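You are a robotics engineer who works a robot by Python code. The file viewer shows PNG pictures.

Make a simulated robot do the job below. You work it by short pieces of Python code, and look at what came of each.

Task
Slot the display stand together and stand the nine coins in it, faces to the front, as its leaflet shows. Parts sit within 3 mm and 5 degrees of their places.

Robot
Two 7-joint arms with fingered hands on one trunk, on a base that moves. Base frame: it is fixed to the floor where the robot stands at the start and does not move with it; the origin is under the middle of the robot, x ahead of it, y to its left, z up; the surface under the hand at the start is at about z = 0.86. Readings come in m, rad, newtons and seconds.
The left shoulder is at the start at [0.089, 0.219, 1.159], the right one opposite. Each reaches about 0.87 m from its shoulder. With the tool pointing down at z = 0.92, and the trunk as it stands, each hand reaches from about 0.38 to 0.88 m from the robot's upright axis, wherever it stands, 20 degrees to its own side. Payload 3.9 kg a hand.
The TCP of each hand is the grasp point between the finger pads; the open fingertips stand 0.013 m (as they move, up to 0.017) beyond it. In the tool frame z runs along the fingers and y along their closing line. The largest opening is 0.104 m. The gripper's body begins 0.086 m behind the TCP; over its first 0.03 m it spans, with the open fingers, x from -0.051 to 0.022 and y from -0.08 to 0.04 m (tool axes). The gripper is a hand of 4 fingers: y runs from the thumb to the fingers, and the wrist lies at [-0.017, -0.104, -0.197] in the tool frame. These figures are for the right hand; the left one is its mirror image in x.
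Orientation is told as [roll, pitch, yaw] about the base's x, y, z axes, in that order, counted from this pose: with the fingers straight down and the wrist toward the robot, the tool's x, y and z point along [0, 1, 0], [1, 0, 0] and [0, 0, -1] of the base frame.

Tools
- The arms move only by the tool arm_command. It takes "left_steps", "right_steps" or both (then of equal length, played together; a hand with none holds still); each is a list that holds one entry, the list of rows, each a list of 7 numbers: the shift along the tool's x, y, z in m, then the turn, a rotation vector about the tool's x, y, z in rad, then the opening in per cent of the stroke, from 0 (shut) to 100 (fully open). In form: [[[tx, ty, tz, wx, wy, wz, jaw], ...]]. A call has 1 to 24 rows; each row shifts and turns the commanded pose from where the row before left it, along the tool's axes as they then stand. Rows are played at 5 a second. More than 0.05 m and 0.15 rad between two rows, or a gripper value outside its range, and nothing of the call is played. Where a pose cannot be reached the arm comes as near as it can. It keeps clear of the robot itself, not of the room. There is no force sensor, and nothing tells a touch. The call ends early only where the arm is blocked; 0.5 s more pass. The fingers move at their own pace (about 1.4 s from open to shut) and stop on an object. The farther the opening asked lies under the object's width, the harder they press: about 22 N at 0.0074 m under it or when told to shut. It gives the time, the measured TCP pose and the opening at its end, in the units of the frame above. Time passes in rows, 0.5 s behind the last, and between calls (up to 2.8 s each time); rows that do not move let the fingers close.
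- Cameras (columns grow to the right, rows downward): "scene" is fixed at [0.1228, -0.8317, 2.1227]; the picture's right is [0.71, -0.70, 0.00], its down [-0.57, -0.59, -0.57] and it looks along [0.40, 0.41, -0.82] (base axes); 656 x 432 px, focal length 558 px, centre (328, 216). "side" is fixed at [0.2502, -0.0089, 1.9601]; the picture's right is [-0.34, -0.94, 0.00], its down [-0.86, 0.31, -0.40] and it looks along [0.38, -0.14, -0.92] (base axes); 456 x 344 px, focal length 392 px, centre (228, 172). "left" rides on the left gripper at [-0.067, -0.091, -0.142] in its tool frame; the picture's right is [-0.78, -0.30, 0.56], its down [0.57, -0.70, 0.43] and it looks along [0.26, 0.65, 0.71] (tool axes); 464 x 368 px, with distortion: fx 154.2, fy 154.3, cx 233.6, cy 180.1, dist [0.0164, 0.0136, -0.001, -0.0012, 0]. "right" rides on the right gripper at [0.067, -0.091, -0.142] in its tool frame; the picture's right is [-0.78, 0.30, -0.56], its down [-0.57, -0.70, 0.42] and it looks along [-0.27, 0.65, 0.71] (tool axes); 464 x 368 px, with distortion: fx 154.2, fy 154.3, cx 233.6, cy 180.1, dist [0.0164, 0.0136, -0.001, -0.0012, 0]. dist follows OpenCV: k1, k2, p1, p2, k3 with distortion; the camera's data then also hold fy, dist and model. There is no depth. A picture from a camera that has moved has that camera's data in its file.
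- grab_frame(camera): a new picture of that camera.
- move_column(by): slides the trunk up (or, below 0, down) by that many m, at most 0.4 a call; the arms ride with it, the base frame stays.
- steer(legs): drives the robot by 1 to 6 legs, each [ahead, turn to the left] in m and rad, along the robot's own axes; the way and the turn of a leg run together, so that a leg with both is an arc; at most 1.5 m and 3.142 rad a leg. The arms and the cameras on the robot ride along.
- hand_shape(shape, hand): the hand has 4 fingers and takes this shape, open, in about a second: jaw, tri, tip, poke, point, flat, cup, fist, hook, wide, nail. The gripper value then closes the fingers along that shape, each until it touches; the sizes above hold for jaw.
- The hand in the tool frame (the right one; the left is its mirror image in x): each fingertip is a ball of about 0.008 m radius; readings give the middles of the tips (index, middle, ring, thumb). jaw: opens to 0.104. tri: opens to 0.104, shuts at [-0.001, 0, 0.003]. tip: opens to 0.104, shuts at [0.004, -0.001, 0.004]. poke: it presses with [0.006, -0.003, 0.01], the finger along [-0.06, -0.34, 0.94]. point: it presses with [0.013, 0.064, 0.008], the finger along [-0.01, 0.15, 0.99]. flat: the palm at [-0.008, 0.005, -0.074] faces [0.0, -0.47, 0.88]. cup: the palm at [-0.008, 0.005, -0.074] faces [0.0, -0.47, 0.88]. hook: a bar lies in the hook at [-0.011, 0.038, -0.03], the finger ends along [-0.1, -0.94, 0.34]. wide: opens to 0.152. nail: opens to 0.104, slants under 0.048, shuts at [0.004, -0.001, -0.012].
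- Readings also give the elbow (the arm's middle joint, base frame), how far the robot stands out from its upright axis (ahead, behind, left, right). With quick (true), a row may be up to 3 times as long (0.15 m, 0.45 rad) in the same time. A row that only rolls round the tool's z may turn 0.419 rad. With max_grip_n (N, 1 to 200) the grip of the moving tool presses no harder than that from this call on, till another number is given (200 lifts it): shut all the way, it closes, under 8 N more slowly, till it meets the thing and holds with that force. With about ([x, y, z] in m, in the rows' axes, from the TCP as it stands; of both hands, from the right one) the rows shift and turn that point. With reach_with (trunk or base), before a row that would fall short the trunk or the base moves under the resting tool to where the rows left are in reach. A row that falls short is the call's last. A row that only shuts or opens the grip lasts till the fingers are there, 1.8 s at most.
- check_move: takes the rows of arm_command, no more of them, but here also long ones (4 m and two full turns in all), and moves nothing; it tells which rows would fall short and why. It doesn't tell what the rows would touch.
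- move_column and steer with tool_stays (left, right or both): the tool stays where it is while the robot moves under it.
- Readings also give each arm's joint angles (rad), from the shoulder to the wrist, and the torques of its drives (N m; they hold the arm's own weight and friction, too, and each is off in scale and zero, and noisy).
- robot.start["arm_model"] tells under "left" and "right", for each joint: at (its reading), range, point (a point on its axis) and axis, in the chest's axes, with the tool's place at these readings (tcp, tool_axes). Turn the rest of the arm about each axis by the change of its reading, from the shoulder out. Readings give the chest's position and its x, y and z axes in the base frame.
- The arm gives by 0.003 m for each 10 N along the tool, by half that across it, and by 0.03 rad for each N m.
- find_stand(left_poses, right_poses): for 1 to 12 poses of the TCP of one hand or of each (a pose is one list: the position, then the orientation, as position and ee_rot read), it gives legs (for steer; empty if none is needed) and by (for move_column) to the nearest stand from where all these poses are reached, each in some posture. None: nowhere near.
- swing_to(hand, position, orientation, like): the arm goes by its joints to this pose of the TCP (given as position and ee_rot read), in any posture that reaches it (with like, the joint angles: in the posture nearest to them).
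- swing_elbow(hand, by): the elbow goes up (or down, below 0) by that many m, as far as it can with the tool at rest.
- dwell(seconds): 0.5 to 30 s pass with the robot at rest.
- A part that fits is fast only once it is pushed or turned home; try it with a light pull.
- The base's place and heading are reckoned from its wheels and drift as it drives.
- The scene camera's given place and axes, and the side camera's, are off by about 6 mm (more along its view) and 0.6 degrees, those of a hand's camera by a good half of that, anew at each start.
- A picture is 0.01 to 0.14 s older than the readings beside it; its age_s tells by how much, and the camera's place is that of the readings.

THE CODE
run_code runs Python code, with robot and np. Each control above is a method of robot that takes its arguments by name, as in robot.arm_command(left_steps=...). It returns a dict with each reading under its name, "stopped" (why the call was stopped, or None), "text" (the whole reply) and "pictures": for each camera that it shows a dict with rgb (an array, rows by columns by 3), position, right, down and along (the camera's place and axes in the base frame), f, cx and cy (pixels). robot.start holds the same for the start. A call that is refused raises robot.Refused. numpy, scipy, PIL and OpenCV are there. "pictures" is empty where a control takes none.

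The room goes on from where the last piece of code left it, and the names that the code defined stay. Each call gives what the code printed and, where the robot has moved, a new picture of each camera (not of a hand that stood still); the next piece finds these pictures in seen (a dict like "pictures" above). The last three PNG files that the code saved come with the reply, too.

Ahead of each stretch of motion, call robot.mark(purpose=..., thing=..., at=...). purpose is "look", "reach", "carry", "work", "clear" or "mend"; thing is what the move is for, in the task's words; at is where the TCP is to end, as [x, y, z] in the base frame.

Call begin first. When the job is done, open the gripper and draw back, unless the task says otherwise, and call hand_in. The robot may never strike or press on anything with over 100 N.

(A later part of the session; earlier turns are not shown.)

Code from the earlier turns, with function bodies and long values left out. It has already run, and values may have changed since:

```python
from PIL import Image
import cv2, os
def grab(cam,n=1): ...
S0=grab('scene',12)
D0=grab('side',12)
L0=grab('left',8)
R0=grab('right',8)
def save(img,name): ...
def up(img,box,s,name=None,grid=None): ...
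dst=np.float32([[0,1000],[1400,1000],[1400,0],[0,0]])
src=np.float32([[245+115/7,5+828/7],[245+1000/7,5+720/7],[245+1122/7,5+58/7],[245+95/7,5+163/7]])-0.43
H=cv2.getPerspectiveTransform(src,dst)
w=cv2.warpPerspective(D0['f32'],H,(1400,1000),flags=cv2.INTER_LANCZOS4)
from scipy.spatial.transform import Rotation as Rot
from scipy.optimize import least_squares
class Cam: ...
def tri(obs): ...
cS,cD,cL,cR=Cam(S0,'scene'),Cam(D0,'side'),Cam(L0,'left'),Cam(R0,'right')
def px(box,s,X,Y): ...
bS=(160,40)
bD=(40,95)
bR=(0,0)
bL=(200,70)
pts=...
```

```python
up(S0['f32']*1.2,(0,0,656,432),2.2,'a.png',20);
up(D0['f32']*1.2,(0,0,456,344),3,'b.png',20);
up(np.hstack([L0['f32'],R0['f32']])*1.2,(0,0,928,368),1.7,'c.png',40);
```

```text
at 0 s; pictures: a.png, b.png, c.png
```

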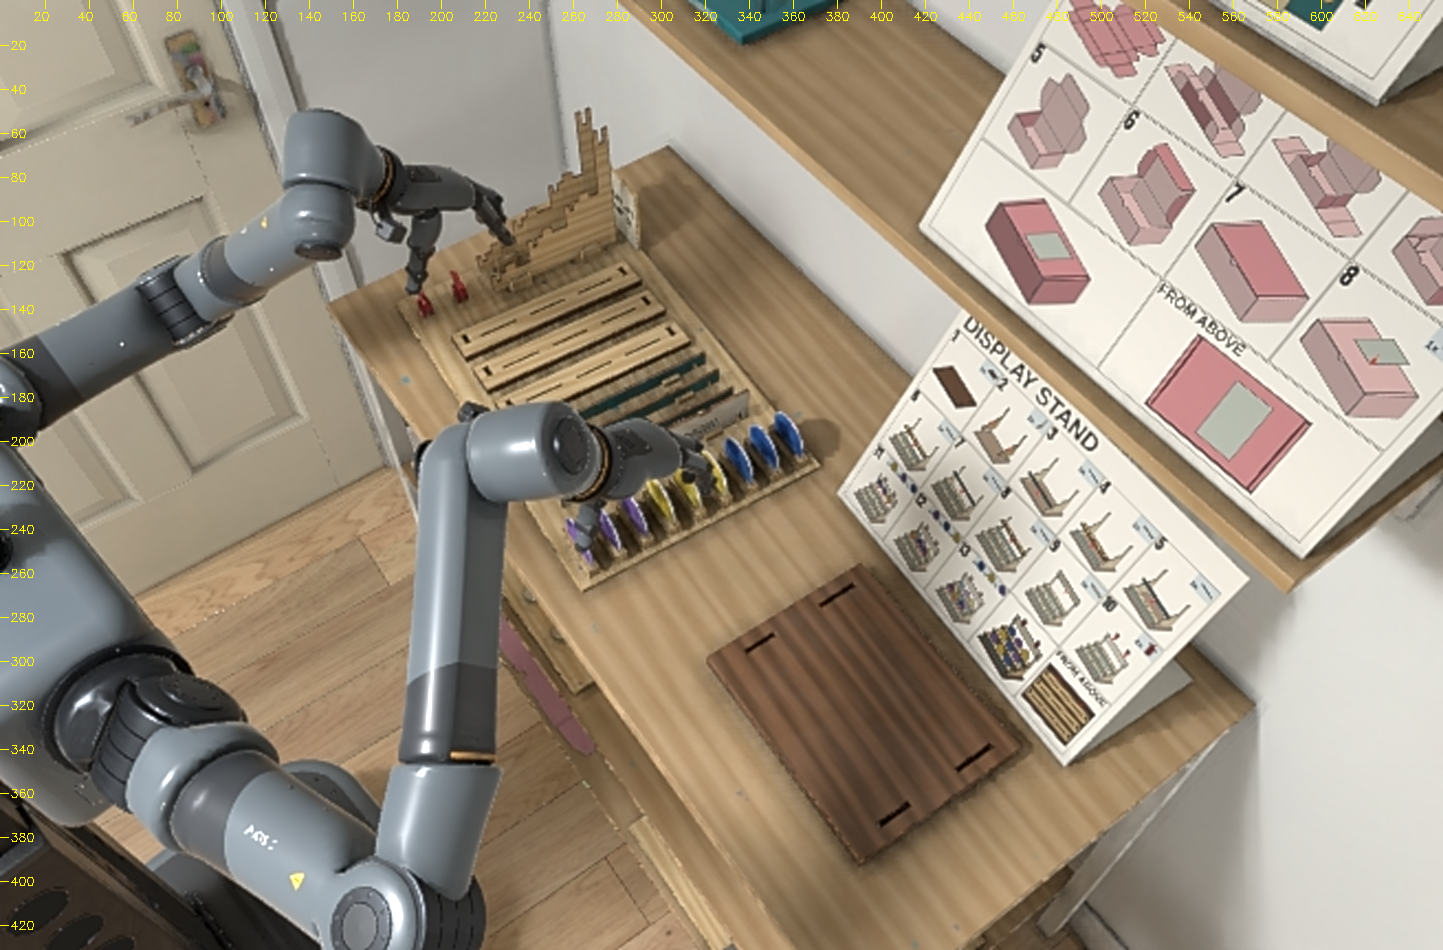

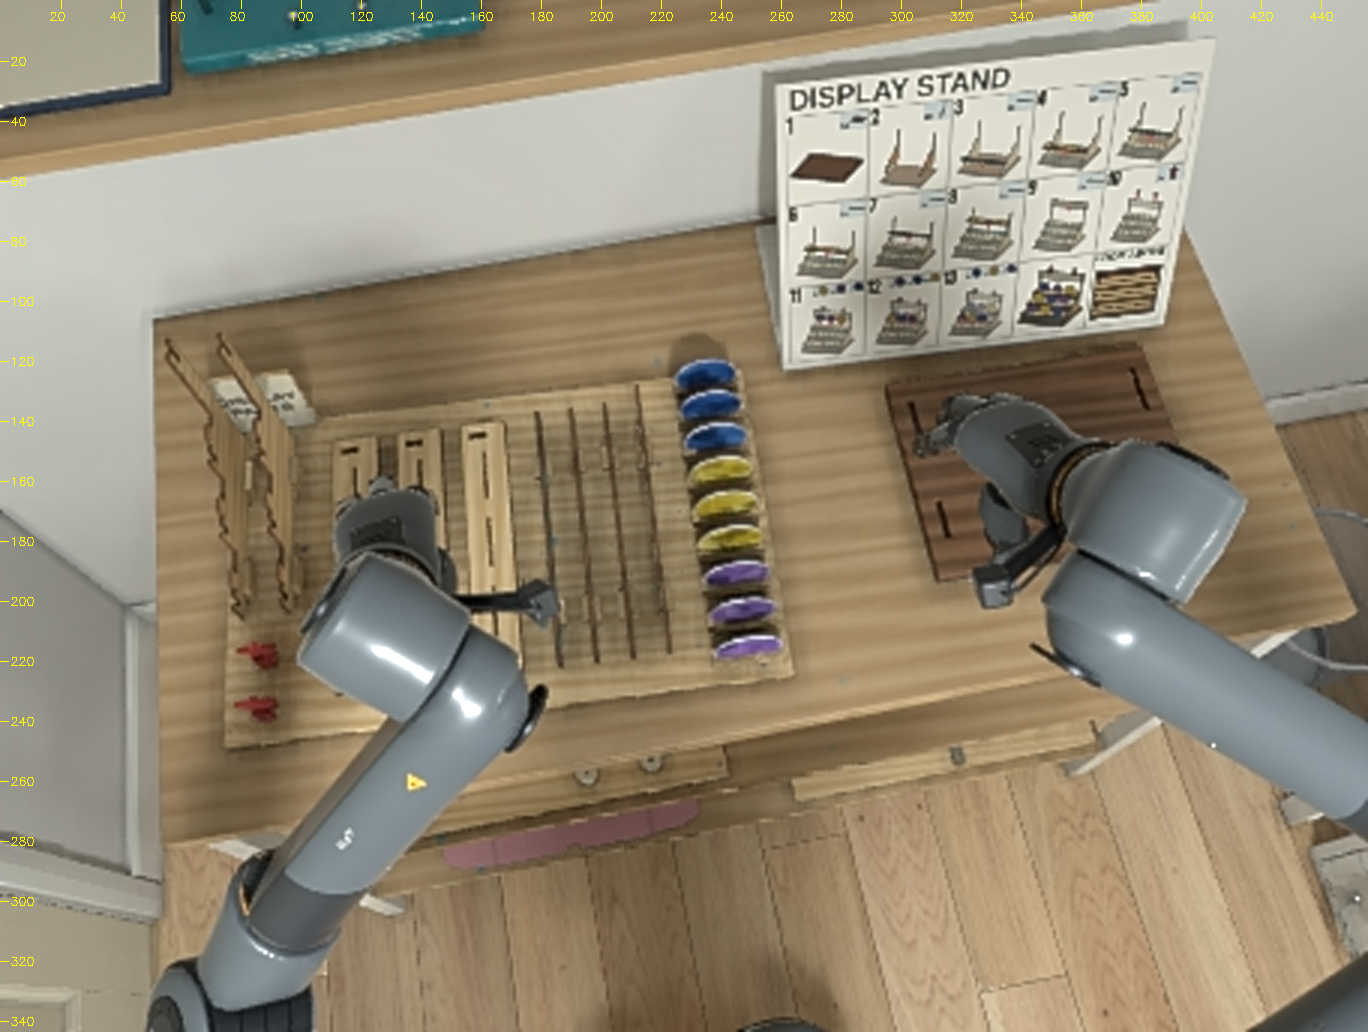

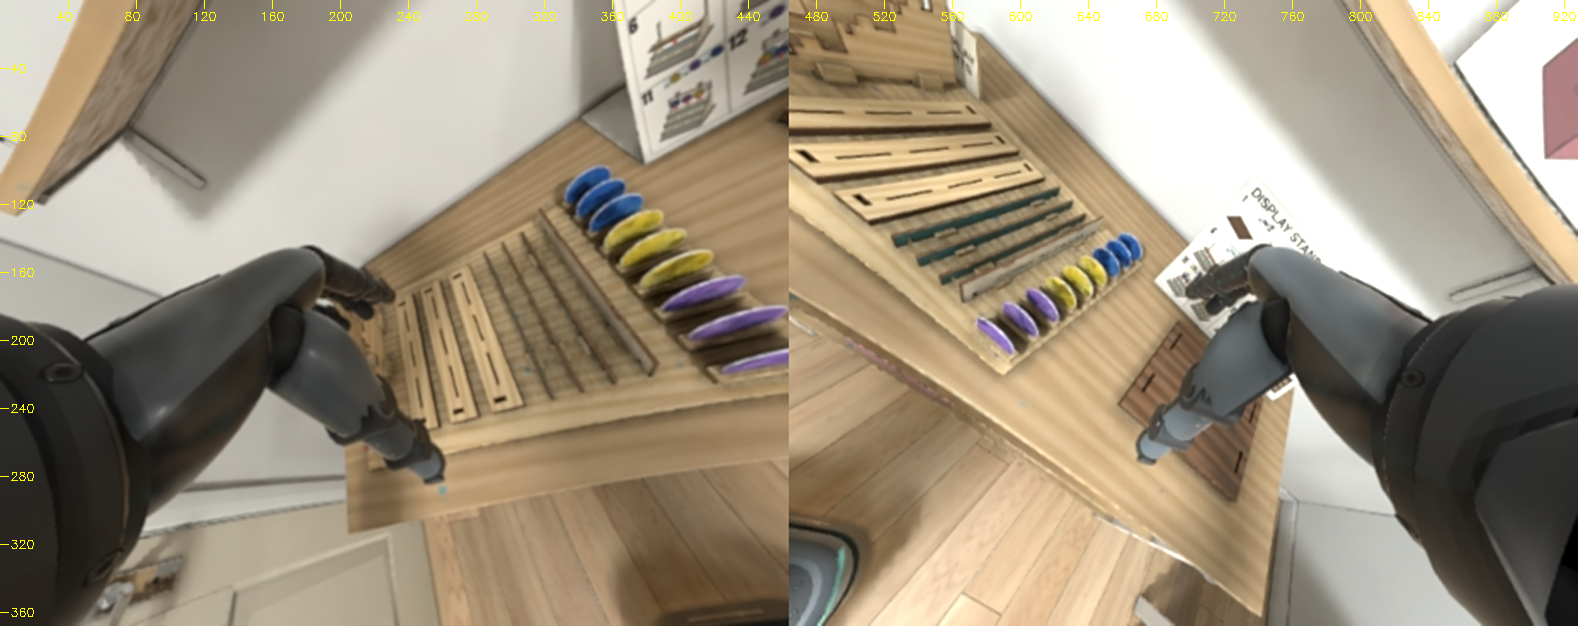

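```python
s=lambda X,Y:px((0,0),2.2,X,Y); d=lambda X,Y:px((0,0),3,X,Y); l=lambda X,Y:px((0,0),1.7,X,Y); r=lambda X,Y:px((0,0),1.7,X,Y)-[464,0]
for k,o in {'tFL':[(cS,s(329,302)),(cD,d(163,843)),(cL,l(349,532))],'tFR':[(cD,d(1357,610)),(cR,r(1260,615))],
 'leafBR':[(cS,s(1066,767)),(cD,d(1164,325))],'leafTR':[(cS,s(1249,578)),(cD,d(1215,41))],
 'book':[(cS,s(744,43)),(cD,d(483,33))],
 'red1':[(cS,s(424,306)),(cD,d(260,708))],'red2':[(cS,s(459,289)),(cD,d(262,655))],
 'knob':[(cS,s(558,634)),(cD,d(651,763))],
 'plBL':[(cS,px((310,245),7,568,77)),(cD,d(886,385))],'plBR':[(cS,px((310,245),7,1082,660)),(cD,d(1140,344))],'plFL':[(cS,px((310,245),7,80,380)),(cD,d(937,581)),(cR,r(1119,403))],
 }.items():
    X,e=tri(o); print(k,X,e.ravel().round(1))
print('tBR',cS.plane(s(1256,705),0.86))
# shelf front edge from planes through the two cameras
def pl(c,a,b):
    n=np.cross(c.ray(a),c.ray(b)); return n/np.linalg.norm(n)
for (sa,sb),(da,db) in [((s(640,0),s(1291,579)),(d(0,157),d(1100,0))),((s(616,0),s(1285,591)),(d(0,178),d(1160,5)))]:
    n2=pl(cD,da,db)
    print('shelf',cS.plane(sa,cD.t,n2),cS.plane(sb,cD.t,n2))
for z in (0.0,0.15,0.3,0.4): print('base front',z,cD.plane(d(782,1019),z),cR.plane(r(858,555),z))
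for a in [(700,800),(440,850),(1070,772),(400,908)]:
    for z in (0,0.3,0.5): print(a,z,cD.plane(d(*a),z))
```

```text
tFL [0.5566 0.3816 0.8717] [ 1.1 -1.4 -0.4  0.4  1.3  0.7]
tFR [ 0.3941 -0.8034  0.8003] [-0.  0.  0. -0.]
leafBR [ 0.7327 -0.7358  0.873 ] [ 0.8 -0.9  0.4  1.6]
leafTR [ 0.8802 -0.7637  1.1289] [ 0.6 -0.9  0.4  1.4]
book [ 0.8812 -0.0899  1.3613] [ 0.1 -0.3  0.1  0.2]
red1 [0.6399 0.2693 0.8866] [ 1.4 -1.3  0.4  1.7]
red2 [0.6889 0.2558 0.8925] [ 1.  -1.   0.3  1.2]
knob [ 0.5407 -0.0712  0.5285] [ 1.5 -1.2  0.5  2.1]
plBL [ 0.7597 -0.417   0.8851] [ 1.  -1.1  0.5  1.8]
plBR [ 0.712  -0.6899  0.8874] [ 1.1 -1.2  0.6  2.1]
plFL [ 0.5528 -0.3755  0.8734] [ 2.  -2.  -1.9  0.  -0.3  3.7]
tBR [ 0.945 -0.839  0.86 ]
shelf [0.86   0.0427 1.3553] [ 0.7309 -0.8007  1.3495]
shelf [0.8233 0.0369 1.3755] [ 0.7155 -0.8031  1.3539]
base front 0.0 [ 0.22   -0.1559  0.    ] [ 0.1965 -0.1566  0.    ]
base front 0.15 [ 0.2223 -0.1447  0.15  ] [ 0.2225 -0.1674  0.15  ]
base front 0.3 [ 0.2246 -0.1334  0.3   ] [ 0.2485 -0.1782  0.3   ]
base front 0.4 [ 0.2261 -0.1259  0.4   ] [ 0.2658 -0.1854  0.4   ]
(700, 800) 0 [ 0.5739 -0.1513  0.    ]
(700, 800) 0.3 [ 0.5243 -0.1295  0.3   ]
(700, 800) 0.5 [ 0.4913 -0.115   0.5   ]
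(440, 850) 0 [0.6409 0.2722 0.    ]
(440, 850) 0.3 [0.5811 0.2291 0.3   ]
(440, 850) 0.5 [0.5412 0.2005 0.5   ]
(1070, 772) 0 [ 0.4094 -0.7456  0.    ]
(1070, 772) 0.3 [ 0.385  -0.6329  0.3   ]
(1070, 772) 0.5 [ 0.3688 -0.5577  0.5   ]
(400, 908) 0 [0.5756 0.3551 0.    ]
(400, 908) 0.3 [0.5258 0.2994 0.3   ]
(400, 908) 0.5 [0.4926 0.2623 0.5   ]
at 0 s; pictures: none, as the robot has not moved
```

```python
AM=robot.start['arm_model']
R0t=np.array([[0,1,0],[1,0,0],[0,0,-1]],float).T
def rpy2R(rpy): return Rot.from_euler('xyz',rpy).as_matrix()@R0t
def R2rpy(R): return Rot.from_matrix(R@R0t.T).as_euler('xyz')
def rodr(a,th):
    K=np.array([[0,-a[2],a[1]],[a[2],0,-a[0]],[-a[1],a[0],0]]); return np.eye(3)+np.sin(th)*K+(1-np.cos(th))*K@K
class Arm:
    def __init__(s,m):
        s.q0=np.array(m['at']); s.rng=np.array(m['range']); s.p=np.array(m['point']); s.a=np.array(m['axis']); s.a/=np.linalg.norm(s.a,axis=1)[:,None]
        s.tcp=np.array(m['tcp']); R=np.array(m['tool_axes']).T; U,_,V=np.linalg.svd(R); s.Rt=U@V
    def fk(s,q,full=False):
        R=np.eye(3); t=np.zeros(3); ps=[];ax=[]
        for i in range(7):
            ps.append(R@s.p[i]+t); ax.append(R@s.a[i])
            Ri=rodr(s.a[i],q[i]-s.q0[i]); t=R@(s.p[i]-Ri@s.p[i])+t; R=R@Ri
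        if full: return R@s.tcp+t,R@s.Rt,np.array(ps),np.array(ax)
        return R@s.tcp+t,R@s.Rt
    def ik(s,p,R,q,it=80,center=0.05):
        q=np.array(q,float); lo,hi=s.rng[:,0]+0.02,s.rng[:,1]-0.02
        for k in range(it):
            pp,RR,ps,ax=s.fk(q,True)
            e=np.r_[p-pp,0.3*Rot.from_matrix(R@RR.T).as_rotvec()]
            J=np.vstack([np.cross(ax,pp-ps).T,0.3*ax.T])
            Ji=J.T@np.linalg.inv(J@J.T+1e-4*np.eye(6))
            u=(q-(lo+hi)/2)/((hi-lo)/2)
            dq=Ji@e+(np.eye(7)-Ji@J)@(-center*(u**5*6))*(k<it-15)
            n=np.abs(dq).max()
            if n>0.3: dq*=0.3/n
            q=np.clip(q+dq,lo,hi)
        pp,RR,ps,ax=s.fk(q,True)
        return q,np.linalg.norm(p-pp)+0.3*np.linalg.norm(Rot.from_matrix(R@RR.T).as_rotvec()),np.min(np.minimum(q-s.rng[:,0],s.rng[:,1]-q)),ps
AR,AL=Arm(AM['right']),Arm(AM['left'])
def Rz(a): return rodr(np.array([0,0,1.]),a)
def Rx(a): return rodr(np.array([1.,0,0]),a)
def Ry(a): return rodr(np.array([0,1.,0]),a)
D=np.pi/180
def toolR(yaw,lean_y=0,lean_x=0):
    return Rz(yaw*D)@R0t@Ry(lean_y*D)@Rx(lean_x*D)
print(toolR(90,20)[:,2], toolR(0,0,20)[:,2])
def evalstand(b,poses,arm=AR,verbose=False):
    Rb=Rz(b[2]*D); out=[]
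    for n,(p,R) in poses.items():
        pl=Rb.T@(np.array(p)-[b[0],b[1],b[3]]); Rl=Rb.T@R
        q,e,m,ps=arm.ik(pl,Rl,arm.q0)
        out.append((e,m,q[3]))
        if verbose: print(n,'err %.3f marg %.2f'%(e,m),q.round(2),'elbow',(Rb@ps[3]+[b[0],b[1],b[3]]).round(2))
    return np.array(out)
poses={'sideA':([0.815,0.205,0.95],toolR(75,-25)),'sideB':([0.83,0.255,0.95],toolR(75,-25)),
'sideL':([0.67,-0.41,0.95],toolR(80,-25)),'sideR':([0.63,-0.65,0.95],toolR(80,-25)),
'tread1':([0.765,0.16,0.875],toolR(75)),'riser':([0.72,-0.09,0.885],toolR(75)),'red':([0.69,0.26,0.9],toolR(-15)),
'st1':([0.55,-0.52,0.9],toolR(-10)),'top':([0.72,-0.55,1.14],toolR(-10)),'coinfar':([0.83,-0.24,0.92],toolR(-15)),'coinnear':([0.56,-0.17,0.92],toolR(-15)),'coinR':([0.54,-0.6,0.94],toolR(-10))}
for b in [(0,0,0,1.147),(0.15,0,0,1.147),(0.18,0,-9,1.2),(0.18,0.05,0,1.2)]:
    print(b); evalstand(b,poses,verbose=True)
```

```text
[-0.342   0.     -0.9397] [-0.342   0.     -0.9397]
(0, 0, 0, 1.147)
sideA err 0.123 marg 0.34 [ 1.54 -0.06 -1.33  0.46  1.57 -0.72 -0.67] elbow [ 0.35 -0.09  1.13]
sideB err 0.190 marg 0.29 [ 1.52 -0.11 -1.39  0.47  1.56 -0.71 -0.59] elbow [ 0.34 -0.08  1.12]
sideL err 0.000 marg 0.71 [ 0.71  1.11 -0.32  1.3   1.7  -1.3  -1.44] elbow [ 0.24 -0.46  1.08]
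sideR err 0.068 marg 0.32 [ 1.04  1.14 -0.25  0.45  1.59 -1.69 -2.08] elbow [ 0.27 -0.44  1.15]
tread1 err 0.094 marg 0.35 [ 1.44 -0.04 -0.99  0.39  1.59 -0.98 -0.78] elbow [ 0.35 -0.11  1.11]
riser err 0.000 marg 0.74 [ 1.2   0.48 -0.75  0.84  1.55 -1.26 -0.91] elbow [ 0.37 -0.27  1.09]
red err 0.156 marg 0.02 [ 1.68 -0.38 -1.93  0.1   1.56 -1.13  1.37] elbow [ 0.3  -0.02  1.12]
st1 err 0.000 marg 0.70 [-0.05  1.47 -0.08  1.81  1.13 -0.89  0.53] elbow [ 0.09 -0.51  1.11]
top err 0.000 marg 0.41 [ 1.57  1.02 -0.97  0.44  1.37 -1.26 -0.09] elbow [ 0.32 -0.38  1.23]
coinfar err 0.000 marg 0.55 [ 1.34  0.48 -1.08  0.58  0.95 -0.99  0.73] elbow [ 0.37 -0.26  1.12]
coinnear err 0.000 marg 0.29 [ 1.05  1.23 -1.21  2.22  0.74 -1.39  1.59] elbow [ 0.26 -0.45  1.14]
coinR err 0.000 marg 0.91 [-0.04  1.42  0.11  1.6   1.3  -1.01  0.21] elbow [ 0.09 -0.51  1.11]
(0.15, 0, 0, 1.147)
sideA err 0.000 marg 0.60 [ 1.46  0.2  -1.25  1.16  1.05 -0.86 -0.09] elbow [ 0.52 -0.17  1.13]
sideB err 0.000 marg 0.35 [ 1.61 -0.06 -1.32  0.74  1.27 -0.77 -0.23] elbow [ 0.5  -0.09  1.15]
sideL err 0.000 marg 0.60 [-0.05  1.25  0.27  1.92  1.78 -1.26 -1.3 ] elbow [ 0.24 -0.5   1.06]
sideR err 0.000 marg 0.37 [ 0.25  1.37  0.17  1.    1.94 -1.64 -1.96] elbow [ 0.29 -0.5   1.11]
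tread1 err 0.000 marg 0.67 [ 1.26  0.27 -1.09  1.19  1.38 -0.98 -0.26] elbow [ 0.52 -0.21  1.08]
riser err 0.000 marg 0.68 [ 0.87  0.96 -0.83  1.83  1.53 -1.09 -0.43] elbow [ 0.43 -0.41  1.07]
red err 0.000 marg 0.26 [ 1.74 -0.14 -1.61  1.08  1.13 -1.43  1.92] elbow [ 0.49 -0.06  1.16]
st1 err 0.000 marg 0.30 [-0.46  0.81  0.59  2.22  0.92 -1.32  0.19] elbow [ 0.12 -0.44  0.98]
top err 0.000 marg 0.74 [ 0.68  1.73 -0.35  1.55  1.57 -1.27  0.3 ] elbow [ 0.29 -0.5   1.22]
coinfar err 0.000 marg 0.78 [ 1.06  1.1  -1.12  1.74  0.83 -1.21  1.25] elbow [ 0.44 -0.43  1.12]
coinnear err 0.143 marg 0.02 [-0.85  2.32  0.65  2.49  0.8  -1.1   2.08] elbow [ 0.33 -0.44  1.3 ]
coinR err 0.000 marg 0.51 [-0.45  0.94  0.76  2.    1.13 -1.35  0.02] elbow [ 0.14 -0.46  1.01]
(0.18, 0, -9, 1.2)
sideA err 0.000 marg 0.37 [ 1.5  -0.03 -1.4   1.03  1.08 -0.73 -0.07] elbow [ 0.51 -0.16  1.17]
sideB err 0.054 marg 0.02 [ 1.69 -0.38 -1.48  0.36  1.58 -0.63 -0.44] elbow [ 0.47 -0.06  1.19]
sideL err 0.000 marg 0.60 [ 0.16  1.19 -0.06  1.92  1.71 -1.18 -1.34] elbow [ 0.23 -0.5   1.1 ]
sideR err 0.000 marg 0.43 [ 0.44  1.23 -0.06  1.04  1.88 -1.58 -1.99] elbow [ 0.28 -0.51  1.13]
tread1 err 0.000 marg 0.43 [ 1.29  0.03 -1.22  1.02  1.43 -0.87 -0.35] elbow [ 0.51 -0.19  1.12]
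riser err 0.000 marg 0.76 [ 0.9   0.75 -0.98  1.75  1.44 -1.04 -0.48] elbow [ 0.43 -0.41  1.09]
red err 0.048 marg 0.02 [ 1.69 -0.38 -1.66  0.87  1.09 -1.35  1.89] elbow [ 0.47 -0.06  1.18]
st1 err 0.000 marg 0.34 [-0.4   0.9   0.3   2.18  0.84 -1.14  0.23] elbow [ 0.11 -0.45  1.04]
top err 0.000 marg 0.82 [ 0.85  1.59 -0.58  1.66  1.48 -1.18  0.36] elbow [ 0.28 -0.52  1.24]
coinfar err 0.000 marg 0.82 [ 1.03  0.85 -1.16  1.65  0.68 -1.19  1.24] elbow [ 0.43 -0.42  1.13]
coinnear err 0.001 marg 0.02 [ 0.1   0.58 -0.81  2.49 -0.11 -1.78  1.05] elbow [ 0.24 -0.38  0.95]
coinR err 0.000 marg 0.52 [-0.36  0.99  0.47  2.    1.08 -1.19  0.04] elbow [ 0.12 -0.47  1.06]
(0.18, 0.05, 0, 1.2)
sideA err 0.000 marg 0.76 [ 1.24  0.36 -1.23  1.44  0.84 -0.89 -0.  ] elbow [ 0.55 -0.18  1.13]
sideB err 0.000 marg 0.59 [ 1.35  0.19 -1.29  1.19  0.92 -0.82 -0.02] elbow [ 0.55 -0.13  1.15]
sideL err 0.000 marg 0.67 [-0.18  1.15  0.36  1.84  1.76 -1.3  -1.49] elbow [ 0.24 -0.44  1.09]
sideR err 0.000 marg 0.27 [ 0.51  1.31  0.03  0.56  1.78 -1.73 -2.26] elbow [ 0.36 -0.44  1.16]
tread1 err 0.000 marg 0.82 [ 1.07  0.42 -1.11  1.43  1.27 -0.94 -0.22] elbow [ 0.53 -0.22  1.09]
riser err 0.000 marg 0.61 [ 0.65  1.04 -0.76  1.9   1.51 -1.04 -0.55] elbow [ 0.42 -0.39  1.1 ]
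red err 0.000 marg 0.43 [ 1.55  0.03 -1.62  1.4   0.93 -1.5   2.07] elbow [ 0.54 -0.07  1.18]
st1 err 0.000 marg 0.44 [-0.44  0.64  0.64  2.08  0.9  -1.29 -0.08] elbow [ 0.15 -0.36  1.  ]
top err 0.000 marg 0.81 [ 0.11  1.68  0.15  1.53  1.55 -1.2   0.19] elbow [ 0.29 -0.46  1.24]
coinfar err 0.000 marg 0.71 [ 0.79  1.17 -0.97  1.8   0.71 -1.13  1.2 ] elbow [ 0.42 -0.41  1.14]
coinnear err 0.080 marg 0.02 [-0.32  0.41 -0.44  2.49 -0.21 -1.67  0.71] elbow [ 0.18 -0.27  0.94]
coinR err 0.000 marg 0.67 [-0.42  0.83  0.78  1.85  1.11 -1.31 -0.2 ] elbow [ 0.16 -0.4   1.03]
at 0 s; pictures: none, as the robot has not moved
```

```python
from scipy.ndimage import map_coordinates, gaussian_filter
from scipy.special import erf
def lum(img): return img@np.array([0.3,0.55,0.15],np.float32)
def fitbar(c,a,b,w=1.0,pad=3.0,show=False):
    """fit a dark bar between pixels a,b; returns ends, width, depth"""
    a=np.array(a,float);b=np.array(b,float); G=lum(c.img)
    m=(a+b)/2; L=np.linalg.norm(b-a); e=(b-a)/L; n=np.array([-e[1],e[0]])
    yy,xx=np.mgrid[int(m[1]-L):int(m[1]+L)+2+6,int(m[0]-L):int(m[0]+L)+2+6]-3
    ok=(xx>=0)&(yy>=0)&(xx<G.shape[1])&(yy<G.shape[0])
    Q=np.stack([xx,yy],-1)[ok].astype(float)
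    k=(np.abs((Q-m)@e)<L/2+pad)&(np.abs((Q-m)@n)<w/2+pad)
    Q=Q[k]; g=G[Q[:,1].astype(int),Q[:,0].astype(int)]
    def mod(p):
        a=p[:2];b=p[2:4]; m=(a+b)/2; L=np.linalg.norm(b-a); e=(b-a)/L; n=np.array([-e[1],e[0]])
        s=(Q-m)@e; t=(Q-m)@n; sg=p[5]*1.414
        f=lambda x,W:0.5*(erf((x+W/2)/sg)-erf((x-W/2)/sg))
        return (p[6]+p[7]*s+p[8]*t)*(1-0.95*f(s,L)*f(t,p[4]))-g
    r=least_squares(mod,np.r_[a,b,w,0.6,np.percentile(g,75),0,0],loss='soft_l1',f_scale=6)
    return r.x[:2],r.x[2:4],r.x[4],r.x[5]
up(S0['f32']*1.3,(200,100,330,200),10,'a.png',5);
up(D0['f32']*1.3,(285,105,400,200),10,'b.png',5);
up(S0['f32']*1.3,(205,40,300,140),12,'c.png',5);
```

```text
at 0 s; pictures: a.png, b.png, c.png
```

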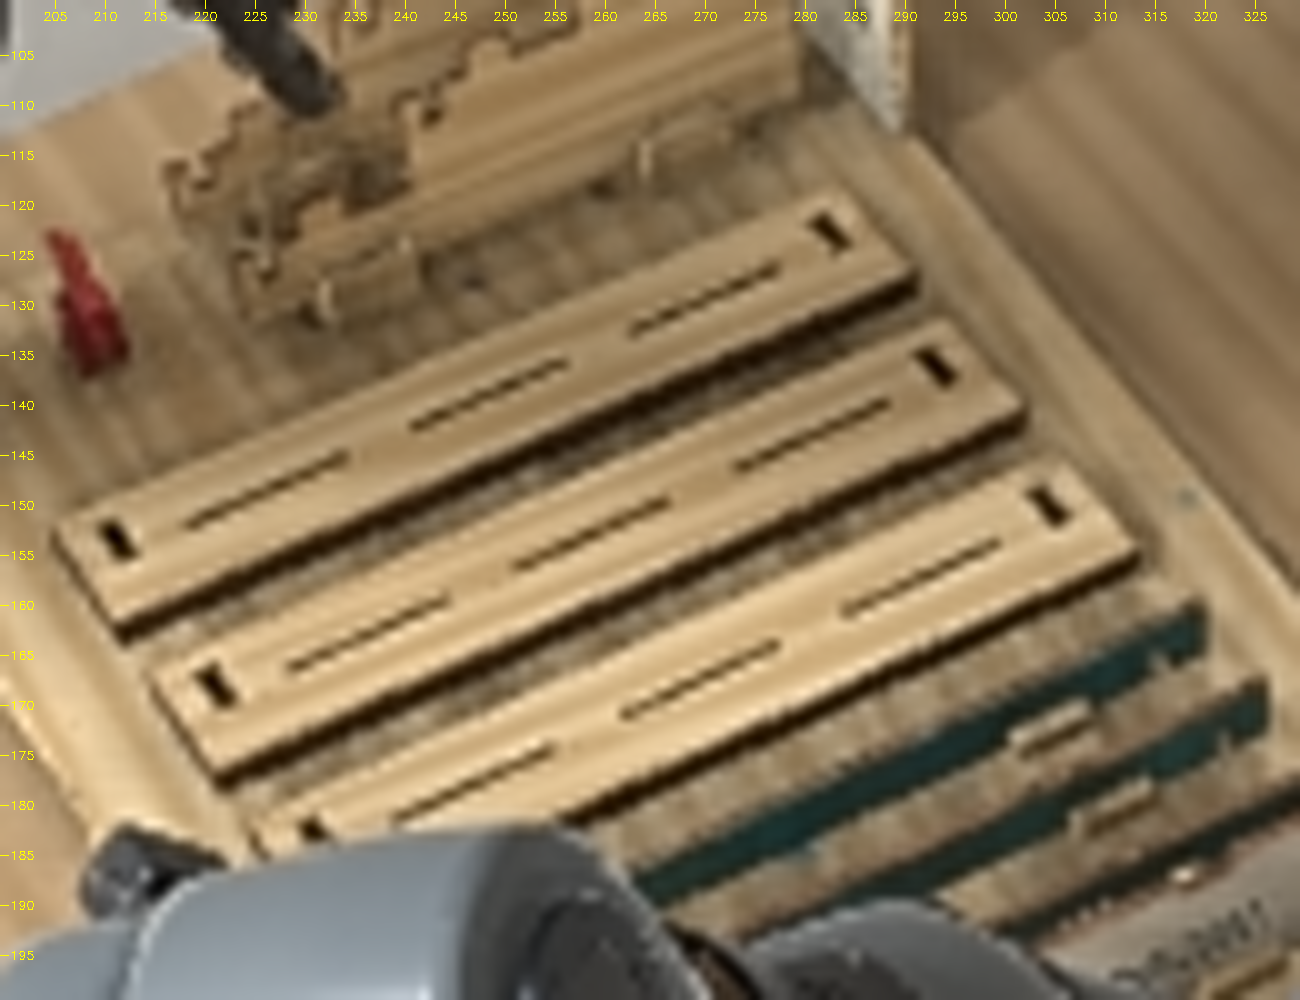

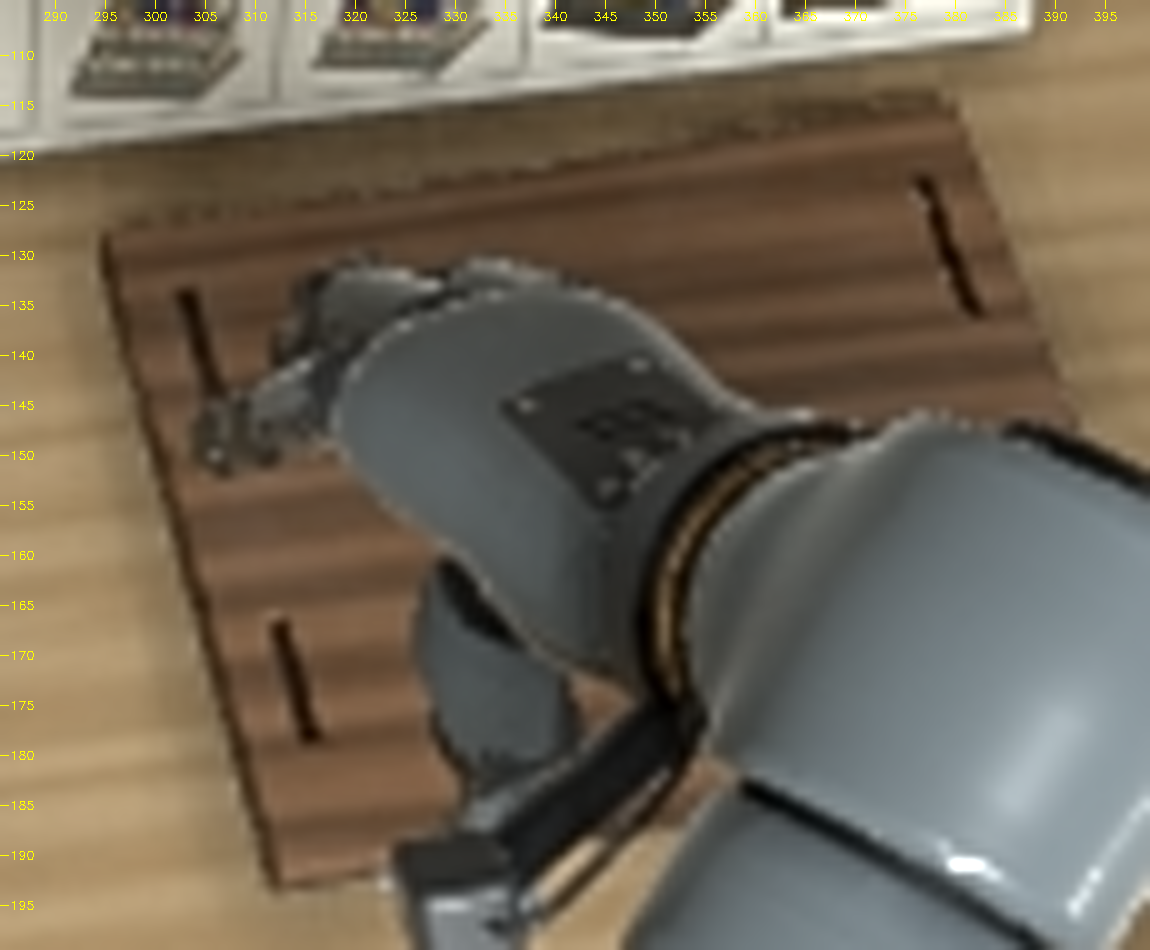

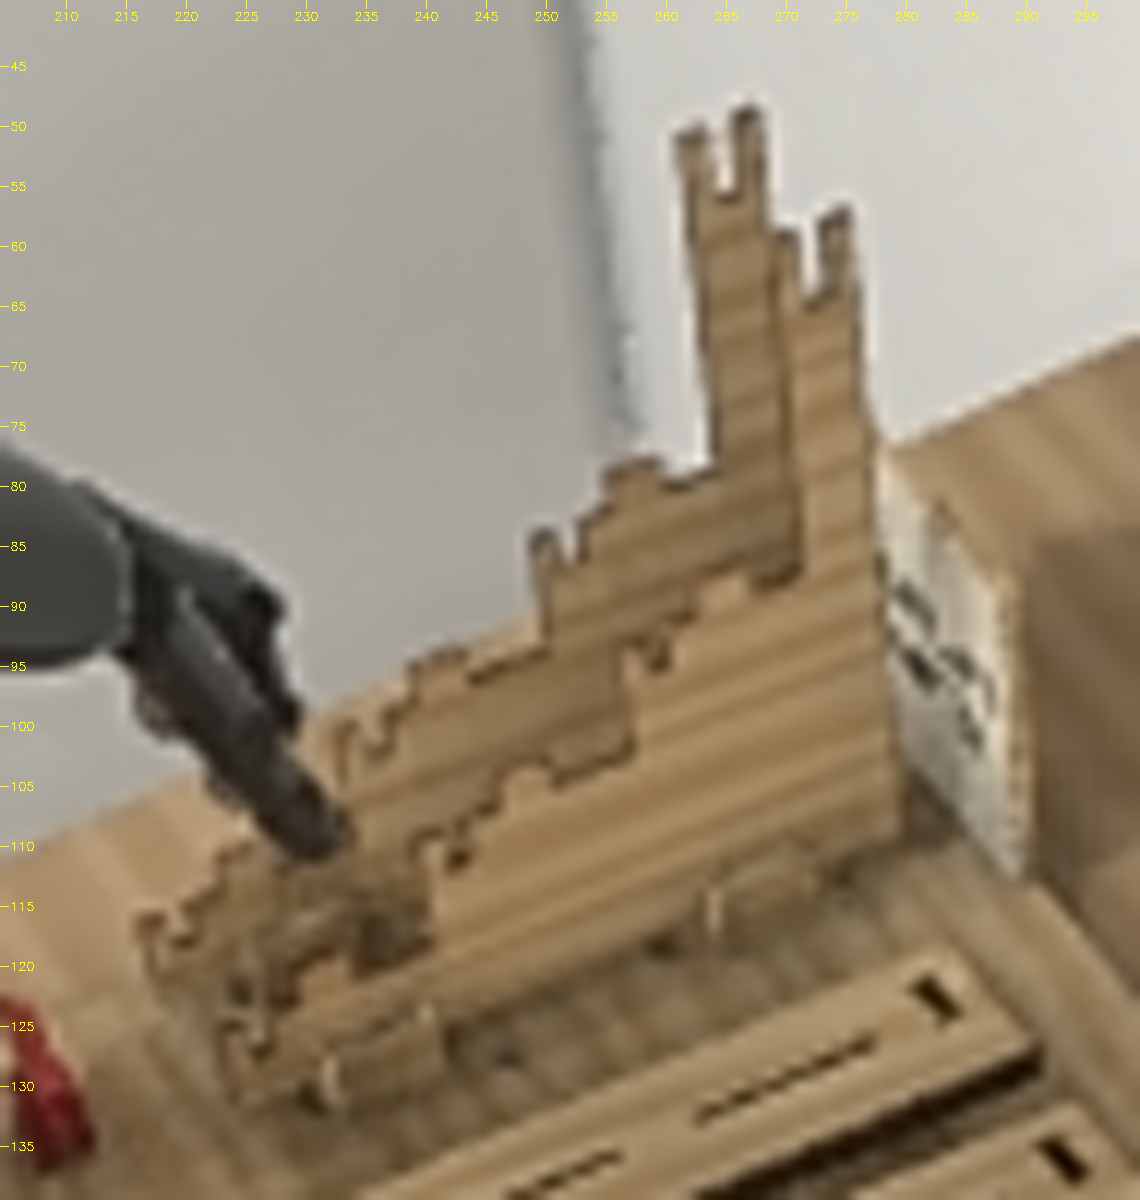

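```python
class Prob:
    def __init__(s): s.v={}; s.prior={}; s.terms=[]
    def add(s,name,val,sig=None,mean=None):
        s.v[name]=np.atleast_1d(np.array(val,float)).copy()
        if sig is not None: s.prior[name]=(s.v[name].copy() if mean is None else np.atleast_1d(np.array(mean,float)),np.broadcast_to(np.array(sig,float),s.v[name].shape).copy())
    def term(s,fn,deps,tag=''): s.terms.append((fn,list(deps),tag))
    def solve(s,free=None,it=15,huber=1.5,verbose=False):
        free=[k for k in (free or s.v) if k in s.v]
        idx={};n=0
        for k in free: idx[k]=np.arange(n,n+len(s.v[k])); n+=len(s.v[k])
        terms=[t for t in s.terms if any(d in idx for d in t[1])]
        for i in range(it):
            H=np.zeros((n,n)); g=np.zeros(n); cost=0
            for fn,deps,tag in terms:
                r=np.ravel(fn(s.v)); J=[];I=[]
                for d in dict.fromkeys(deps):
                    if d not in idx: continue
                    for j in range(len(s.v[d])):
                        o=s.v[d][j]; s.v[d][j]=o+1e-6; J.append((np.ravel(fn(s.v))-r)/1e-6); s.v[d][j]=o; I.append(idx[d][j])
                J=np.array(J).T; w=1/(1+(r/(huber*1.5))**2) if i>1 else np.minimum(1,3*huber/np.maximum(np.abs(r),1e-9))
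                H[np.ix_(I,I)]+=J.T@(J*w[:,None]); g[I]+=J.T@(w*r); cost+=(w*r*r).sum()
            for k in free:
                if k in s.prior:
                    m,sg=s.prior[k]; H[idx[k],idx[k]]+=1/sg**2; g[idx[k]]+=(s.v[k]-m)/sg**2
            H[np.arange(n),np.arange(n)]+=1e-3
            dx=-np.linalg.solve(H,g)
            for k in free: s.v[k]+=dx[idx[k]]
            if verbose: print(i,cost,np.abs(dx).max())
            if np.abs(dx).max()<2e-6 and i>2: break
        C=np.linalg.inv(H); s.sd={k:np.sqrt(np.diag(C)[idx[k]]) for k in free}; s.C=C; s.idx=idx
        return cost
    def rms(s,sel=''):
        out={}
        for fn,deps,tag in s.terms:
            if sel in tag: out.setdefault(tag,[]).append(np.ravel(fn(s.v)))
        return {k:np.concatenate(v) for k,v in out.items()}
def rv(w):
    th=np.sqrt(w[0]*w[0]+w[1]*w[1]+w[2]*w[2])
    return np.eye(3) if th<1e-12 else rodr(np.asarray(w)/th,th)
def adj(c,x):
    k=c.copy(); k.t=c.t+c.R@x[:3]; k.R=c.R@rv(x[3:6]); k.off=-0.5; return k
# rough world features
up_=np.array([0,0,1.])
def T2(x,y,a): return lambda P:np.array(P)@Rz(a).T+[x,y,0]
obs=[]
def rough(c,X,ref):  # project with the 2D error seen at reference points
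    e=np.mean([uv-c.proj(tri(pts[k])[0]) for k in ref for cc,uv in pts[k] if cc is c],0); return c.proj(X)+e
# tread centres per camera from hand-picked holes
holes={ (1,'scene'):((211.2,153.5),(282.4,122.5)),(2,'scene'):((221.1,168.2),(293,136.2)),(3,'scene'):((231,183),(304.3,150)),
 (2,'right'):(px(bR,5,54,458),px(bR,5,623,411)),(3,'right'):(px(bR,5,216,587),px(bR,5,703,492)),
 (1,'left'):(px(bL,5,238,888),px(bL,5,181,543)),(2,'left'):(px(bL,5,348,858),px(bL,5,259,505)),(3,'left'):(px(bL,5,471,825),px(bL,5,344,462))}
C0={'scene':cS,'side':cD,'left':cL,'right':cR}
cen={}
for (i,cn),(a,b) in holes.items():
    c=C0[cn]; A=c.plane(np.array(a),0.876);B=c.plane(np.array(b),0.876); e=(B-A)/np.linalg.norm(B-A); n=np.cross(up_,e); M=(A+B)/2
    for j,sj in enumerate((-1,1)):
        if (i,cn,j) in [(3,'scene',0),(1,'left',0)]: continue
        Pm=M+sj*(B-A)/2; r_=fitbar(c,c.proj(Pm-0.008*n),c.proj(Pm+0.008*n),1.8,2)
        cen[(i,'h%d'%j,cn)]=r_
    for j in (-1,0,1):
        if (i,cn,j)==(3,'scene',-1): continue
        Pm=M+j*0.0705*e-0.003*n; r_=fitbar(c,c.proj(Pm-0.025*e),c.proj(Pm+0.025*e),0.7,2.5)
        cen[(i,'s%d'%j,cn)]=r_
for k,(a,b,w) in {(1,'h1','side'):(px(bD,6,442,333),px(bD,6,476,329),1.8),(2,'h1','side'):(px(bD,6,571,318),px(bD,6,605,314),1.8),(3,'h1','side'):(px(bD,6,697,302),px(bD,6,733,298),1.8),
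  (3,'s1','side'):(px(bD,6,727,335),px(bD,6,736,425),0.7),(3,'s0','side'):(px(bD,6,737,465),px(bD,6,745,562),0.7),
  (1,'h1','right'):(px(bR,5,524,312),px(bR,5,548,334),1.3),(1,'s1','right'):(px(bR,5,408,331),px(bR,5,507,330),0.7),(1,'s0','right'):(px(bR,5,225,331),px(bR,5,361,332),0.7),
  ('P','FL','scene'):((338.3,295.8),(351.5,287.7),2),('P','BL','scene'):((372.3,274.7),(387.6,265.3),2),('P','FR','scene'):((399.2,374.6),(412.7,364.8),2),('P','BR','scene'):((434.3,349.8),(450.4,338.2),2),
  ('P','FL','side'):((312.4,166.4),(315.8,179),1.6),('P','BR','side'):((376.6,122),(382,136.3),1.4),
  ('P','FL','right'):(px(bR,5,1040,1149),px(bR,5,1076,1099),1.2),('P','BL','right'):(px(bR,5,1124,1027),px(bR,5,1157,980),1.2)}.items():
    cen[k]=fitbar(C0[k[2]],a,b,w,2.2)
for k,(a,b,w,sg) in cen.items():
    c=C0[k[2]]; print(k,((a+b)/2).round(2),'w %.2f sg %.2f'%(w,sg),'len %.4f'%np.linalg.norm(c.plane(a,.876)-c.plane(b,.876)))
```

```text
(1, 'h0', 'scene') [211.21 153.58] w 1.99 sg 0.47 len 0.0162
(1, 'h1', 'scene') [282.56 122.79] w 1.51 sg 0.46 len 0.0158
(1, 's-1', 'scene') [226.14 148.62] w 0.73 sg 0.42 len 0.0538
(1, 's0', 'scene') [248.33 139.  ] w 0.57 sg 0.36 len 0.0527
(1, 's1', 'scene') [270.09 129.44] w 0.69 sg 0.41 len 0.0535
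(2, 'h0', 'scene') [221.2 168.3] w 1.96 sg 0.49 len 0.0165
(2, 'h1', 'scene') [293.2  136.22] w 1.72 sg 0.44 len 0.0168
(2, 's-1', 'scene') [236.4  162.91] w 0.63 sg 0.38 len 0.0539
(2, 's0', 'scene') [258.48 153.03] w 0.79 sg 0.46 len 0.0549
(2, 's1', 'scene') [280.68 143.14] w 0.71 sg 0.41 len 0.0538
(3, 'h1', 'scene') [304.36 150.13] w 1.78 sg 0.50 len 0.0166
(3, 's0', 'scene') [269.52 167.51] w 0.63 sg 0.38 len 0.0517
(3, 's1', 'scene') [291.76 157.23] w 0.70 sg 0.42 len 0.0538
(2, 'h0', 'right') [10.54 91.45] w 3.07 sg 0.87 len 0.0159
(2, 'h1', 'right') [123.98  81.75] w 1.30 sg 0.66 len 0.0171
(2, 's-1', 'right') [42.19 91.35] w 1.07 sg 0.71 len 0.0586
(2, 's0', 'right') [82.07 87.77] w 1.06 sg 0.74 len 0.0551
(2, 's1', 'right') [110.43  84.77] w 0.85 sg 0.65 len 0.0548
(3, 'h0', 'right') [ 42.72 117.21] w 2.88 sg 0.91 len 0.0167
(3, 'h1', 'right') [140.08  97.99] w 1.17 sg 0.65 len 0.0169
(3, 's-1', 'right') [ 70.17 114.33] w 1.09 sg 0.69 len 0.0535
(3, 's0', 'right') [103.21 107.62] w 0.86 sg 0.64 len 0.0532
(3, 's1', 'right') [128.3 102.1] w 0.86 sg 0.67 len 0.0538
(1, 'h1', 'left') [236.2  178.32] w 1.01 sg 0.75 len 0.0161
(1, 's-1', 'left') [246.15 230.69] w 0.84 sg 0.71 len 0.0538
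(1, 's0', 'left') [242.25 207.86] w 0.65 sg 0.68 len 0.0523
(1, 's1', 'left') [238.73 188.21] w 0.79 sg 0.80 len 0.0535
(2, 'h0', 'left') [269.21 241.32] w 2.13 sg 0.79 len 0.0174
(2, 'h1', 'left') [251.58 170.55] w 0.96 sg 0.73 len 0.0175
(2, 's-1', 'left') [266.4  223.83] w 0.88 sg 0.74 len 0.0550
(2, 's0', 'left') [260.41 200.44] w 0.95 sg 0.78 len 0.0562
(2, 's1', 'left') [255.42 180.6 ] w 0.76 sg 0.74 len 0.0545
(3, 'h0', 'left') [293.73 234.57] w 2.55 sg 0.86 len 0.0175
(3, 'h1', 'left') [268.42 162.02] w 1.06 sg 0.73 len 0.0181
(3, 's-1', 'left') [289.58 216.49] w 1.06 sg 0.77 len 0.0547
(3, 's0', 'left') [280.89 192.37] w 0.82 sg 0.73 len 0.0532
(3, 's1', 'left') [273.54 171.96] w 0.87 sg 0.81 len 0.0566
(1, 'h1', 'side') [116.15 149.78] w 1.53 sg 0.49 len 0.0178
(2, 'h1', 'side') [137.49 147.3 ] w 1.70 sg 0.44 len 0.0174
(3, 'h1', 'side') [158.77 144.73] w 1.60 sg 0.49 len 0.0182
(3, 's1', 'side') [161.28 157.84] w 0.80 sg 0.45 len 0.0540
(3, 's0', 'side') [162.82 180.14] w 0.74 sg 0.44 len 0.0534
(1, 'h1', 'right') [106.52  64.25] w 1.20 sg 0.68 len 0.0164
(1, 's1', 'right') [91.13 65.76] w 0.77 sg 0.63 len 0.0530
(1, 's0', 'right') [58.1  66.06] w 0.89 sg 0.68 len 0.0535
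('P', 'FL', 'scene') [344.71 291.87] w 1.83 sg 0.47 len 0.0400
('P', 'BL', 'scene') [379.84 270.12] w 1.88 sg 0.48 len 0.0497
('P', 'FR', 'scene') [406.15 369.67] w 2.48 sg 0.48 len 0.0397
('P', 'BR', 'scene') [442.22 344.04] w 2.27 sg 0.47 len 0.0501
('P', 'FL', 'side') [314.07 172.95] w 1.55 sg 0.54 len 0.0410
('P', 'BR', 'side') [379.3  129.15] w 1.33 sg 0.48 len 0.0528
('P', 'FL', 'right') [210.85 224.86] w 1.28 sg 0.71 len 0.0404
('P', 'BL', 'right') [227.31 200.42] w 0.96 sg 0.65 len 0.0501
at 0 s; pictures: none, as the robot has not moved
```

```python
B=Prob()
for n in ('scene','side'): B.add(n,np.zeros(6),[.004,.004,.008,.008,.008,.008])
for n in ('left','right'): B.add(n,np.zeros(6),[.002,.002,.004,.004,.004,.004])
B.add('zt',[0.874],[0.01]); B.add('zp',[0.869],[0.006])
B.add('td',[0.115,0.005,0.07])
for i in (1,2,3): B.add('T%d'%i,[0.77-0.016*(i-1),0.16-0.062*(i-1),-15*D])
B.add('PL',[0.63,-0.53,-10*D]); B.add('pd',[0.115,-0.045,0.062])
def wpt(v,k):
    if k[0]=='P':
        p=[v['pd'][1] if k[1][0]=='F' else -v['pd'][1],v['pd'][0]*(1 if k[1][1]=='L' else -1),v['zp'][0]]; return T2(*v['PL'])(p)
    td=v['td']
    p=[td[0]*(1 if k[1]=='h1' else -1),td[1],v['zt'][0]] if k[1][0]=='h' else [int(k[1][1:])*td[2],0,v['zt'][0]]
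    return T2(*v['T%d'%k[0]])(p)
for k,(a,b,w,sg) in cen.items():
    if k==(2,'s-1','right'): continue
    c=C0[k[2]]; m=c.proj((c.plane(a,.875)+c.plane(b,.875))/2)
    B.term(lambda v,k=k,m=m:(adj(C0[k[2]],v[k[2]]).proj(wpt(v,k))-m)/0.15,[k[2]]+(['PL','pd','zp'] if k[0]=='P' else ['td','zt','T%d'%k[0]]),k[2])
extra={'postA':[('scene',(274.2,57.2)),('side',px(bD,6,198,99))],'postB':[('scene',(266.7,48.8)),('side',px(bD,6,96,110))],
 'leafl':[(c.name,uv) for c,uv in pts['leafl']],'signfar':[(c.name,uv) for c,uv in pts['signfar']],'tc':[(c.name,uv) for c,uv in pts['tablecorner']],
 'leafTR':[('scene',s(1249,578)),('side',d(1215,41))],'leafBR':[('scene',s(1066,767)),('side',d(1164,325))]}
for n,o in extra.items():
    B.add(n,tri([(C0[c],np.array(uv)) for c,uv in o])[0])
    for c,uv in o: B.term(lambda v,n=n,c=c,uv=uv:(adj(C0[c],v[c]).proj(v[n])-uv)/0.5,[n,c],'x')
print(B.solve())
for k in B.v: print(k,B.v[k],B.sd[k])
print({k:np.sqrt((v**2).mean()) for k,v in B.rms().items()})
K0={n:adj(C0[n],B.v[n]) for n in C0}
def rect(c,o,ex,ey,xr,yr,res=0.00025,grid=0.01,gain=1.3):
    xs=np.arange(xr[0],xr[1],res); ys=np.arange(yr[1],yr[0],-res)
    X=np.array(o)+xs[None,:,None]*np.array(ex)+ys[:,None,None]*np.array(ey)
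    uv=c.proj(X).astype(np.float32)
    im=np.clip(cv2.remap(c.img,uv[...,0],uv[...,1],cv2.INTER_LANCZOS4)*gain,0,255).astype(np.uint8).copy()
    if grid:
        for x in np.arange(np.ceil(xr[0]/grid)*grid,xr[1],grid):
            X=int(round((x-xr[0])/res)); cv2.putText(im,'%d'%round(x*1000),(X-10,12),0,0.35,(255,255,0),1)
            for y in np.arange(np.ceil(yr[0]/grid)*grid,yr[1],grid):
                Y=int(round((yr[1]-y)/res)); cv2.circle(im,(X,Y),1,(0,255,255),-1)
        for y in np.arange(np.ceil(yr[0]/grid)*grid,yr[1],grid):
            Y=int(round((yr[1]-y)/res)); cv2.putText(im,'%d'%round(y*1000),(0,Y+4),0,0.35,(255,255,0),1)
    return im
ta=np.mean([B.v['T%d'%i][2] for i in (1,2,3)]); eu=Rz(ta)[:,0]; ev=Rz(ta)[:,1]
print(ta/D, [ (B.v[n]@eu,B.v[n]@ev) for n in ('postA','postB')])
o=(B.v['postA']@ev-0.0015)*ev
save(rect(K0['scene'],o,eu,up_,(0.60,0.86),(0.85,1.10),0.00022),'a.png')
save(rect(K0['right'],o,eu,up_,(0.60,0.86),(0.85,1.0),0.00022),'b.png')
save(rect(K0['side'],[0,0,B.v['zt'][0]],-ev,eu,(-0.5,0.12),(0.5,0.92),0.0004,0.02),'c.png')
```

```text
36.10598461997098
scene [-0.0013  0.0021 -0.0028  0.0072  0.0046 -0.0039] [0.0033 0.0029 0.0057 0.002  0.0024 0.0025]
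side [-0.0026 -0.0003 -0.0013 -0.0002 -0.0078  0.0003] [0.0029 0.0033 0.004  0.003  0.0025 0.0024]
left [ 0.0008 -0.0012  0.0055  0.0014 -0.0013 -0.0002] [0.0017 0.0017 0.0025 0.003  0.003  0.0027]
right [-0.0005  0.0004 -0.0047 -0.0043 -0.0058 -0.0041] [0.0016 0.0015 0.0024 0.0022 0.0025 0.0022]
zt [0.8753] [0.0033]
zp [0.8736] [0.0031]
td [0.121  0.0049 0.0748] [0.0006 0.0001 0.0004]
T1 [ 0.7703  0.1633 -0.2169] [0.003  0.0025 0.0036]
T2 [ 0.7563  0.0982 -0.2142] [0.0029 0.0023 0.0031]
T3 [ 0.7421  0.0333 -0.2131] [0.0028 0.002  0.003 ]
PL [ 0.6451 -0.5323 -0.1718] [0.0026 0.0026 0.0028]
pd [ 0.121  -0.0553  0.062 ] [ 0.0006  0.0003 31.6228]
postA [0.9234 0.1975 1.076 ] [0.0042 0.0032 0.004 ]
postB [0.9327 0.2411 1.0761] [0.0044 0.0035 0.0041]
leafl [ 0.8364 -0.3196  0.8581] [0.0034 0.0023 0.0036]
signfar [ 0.8396 -0.157   0.9158] [0.0034 0.002  0.0035]
tc [1.139  0.3145 0.8517] [0.0062 0.0045 0.006 ]
leafTR [ 0.8967 -0.7642  1.1179] [0.0039 0.0037 0.0032]
leafBR [ 0.7483 -0.7355  0.8574] [0.0036 0.0036 0.0044]
{'scene': np.float64(0.6267290757170227), 'right': np.float64(0.426076468529347), 'left': np.float64(0.7690164590314671), 'side': np.float64(0.3497232779118069), 'x': np.float64(0.46679347005690486)}
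-12.302593041726995 [(np.float64(0.8600783815376731), np.float64(0.3897601010150457)), (np.float64(0.8599618089038262), np.float64(0.4342875406118988))]
at 0 s; pictures: a.png, b.png, c.png
```

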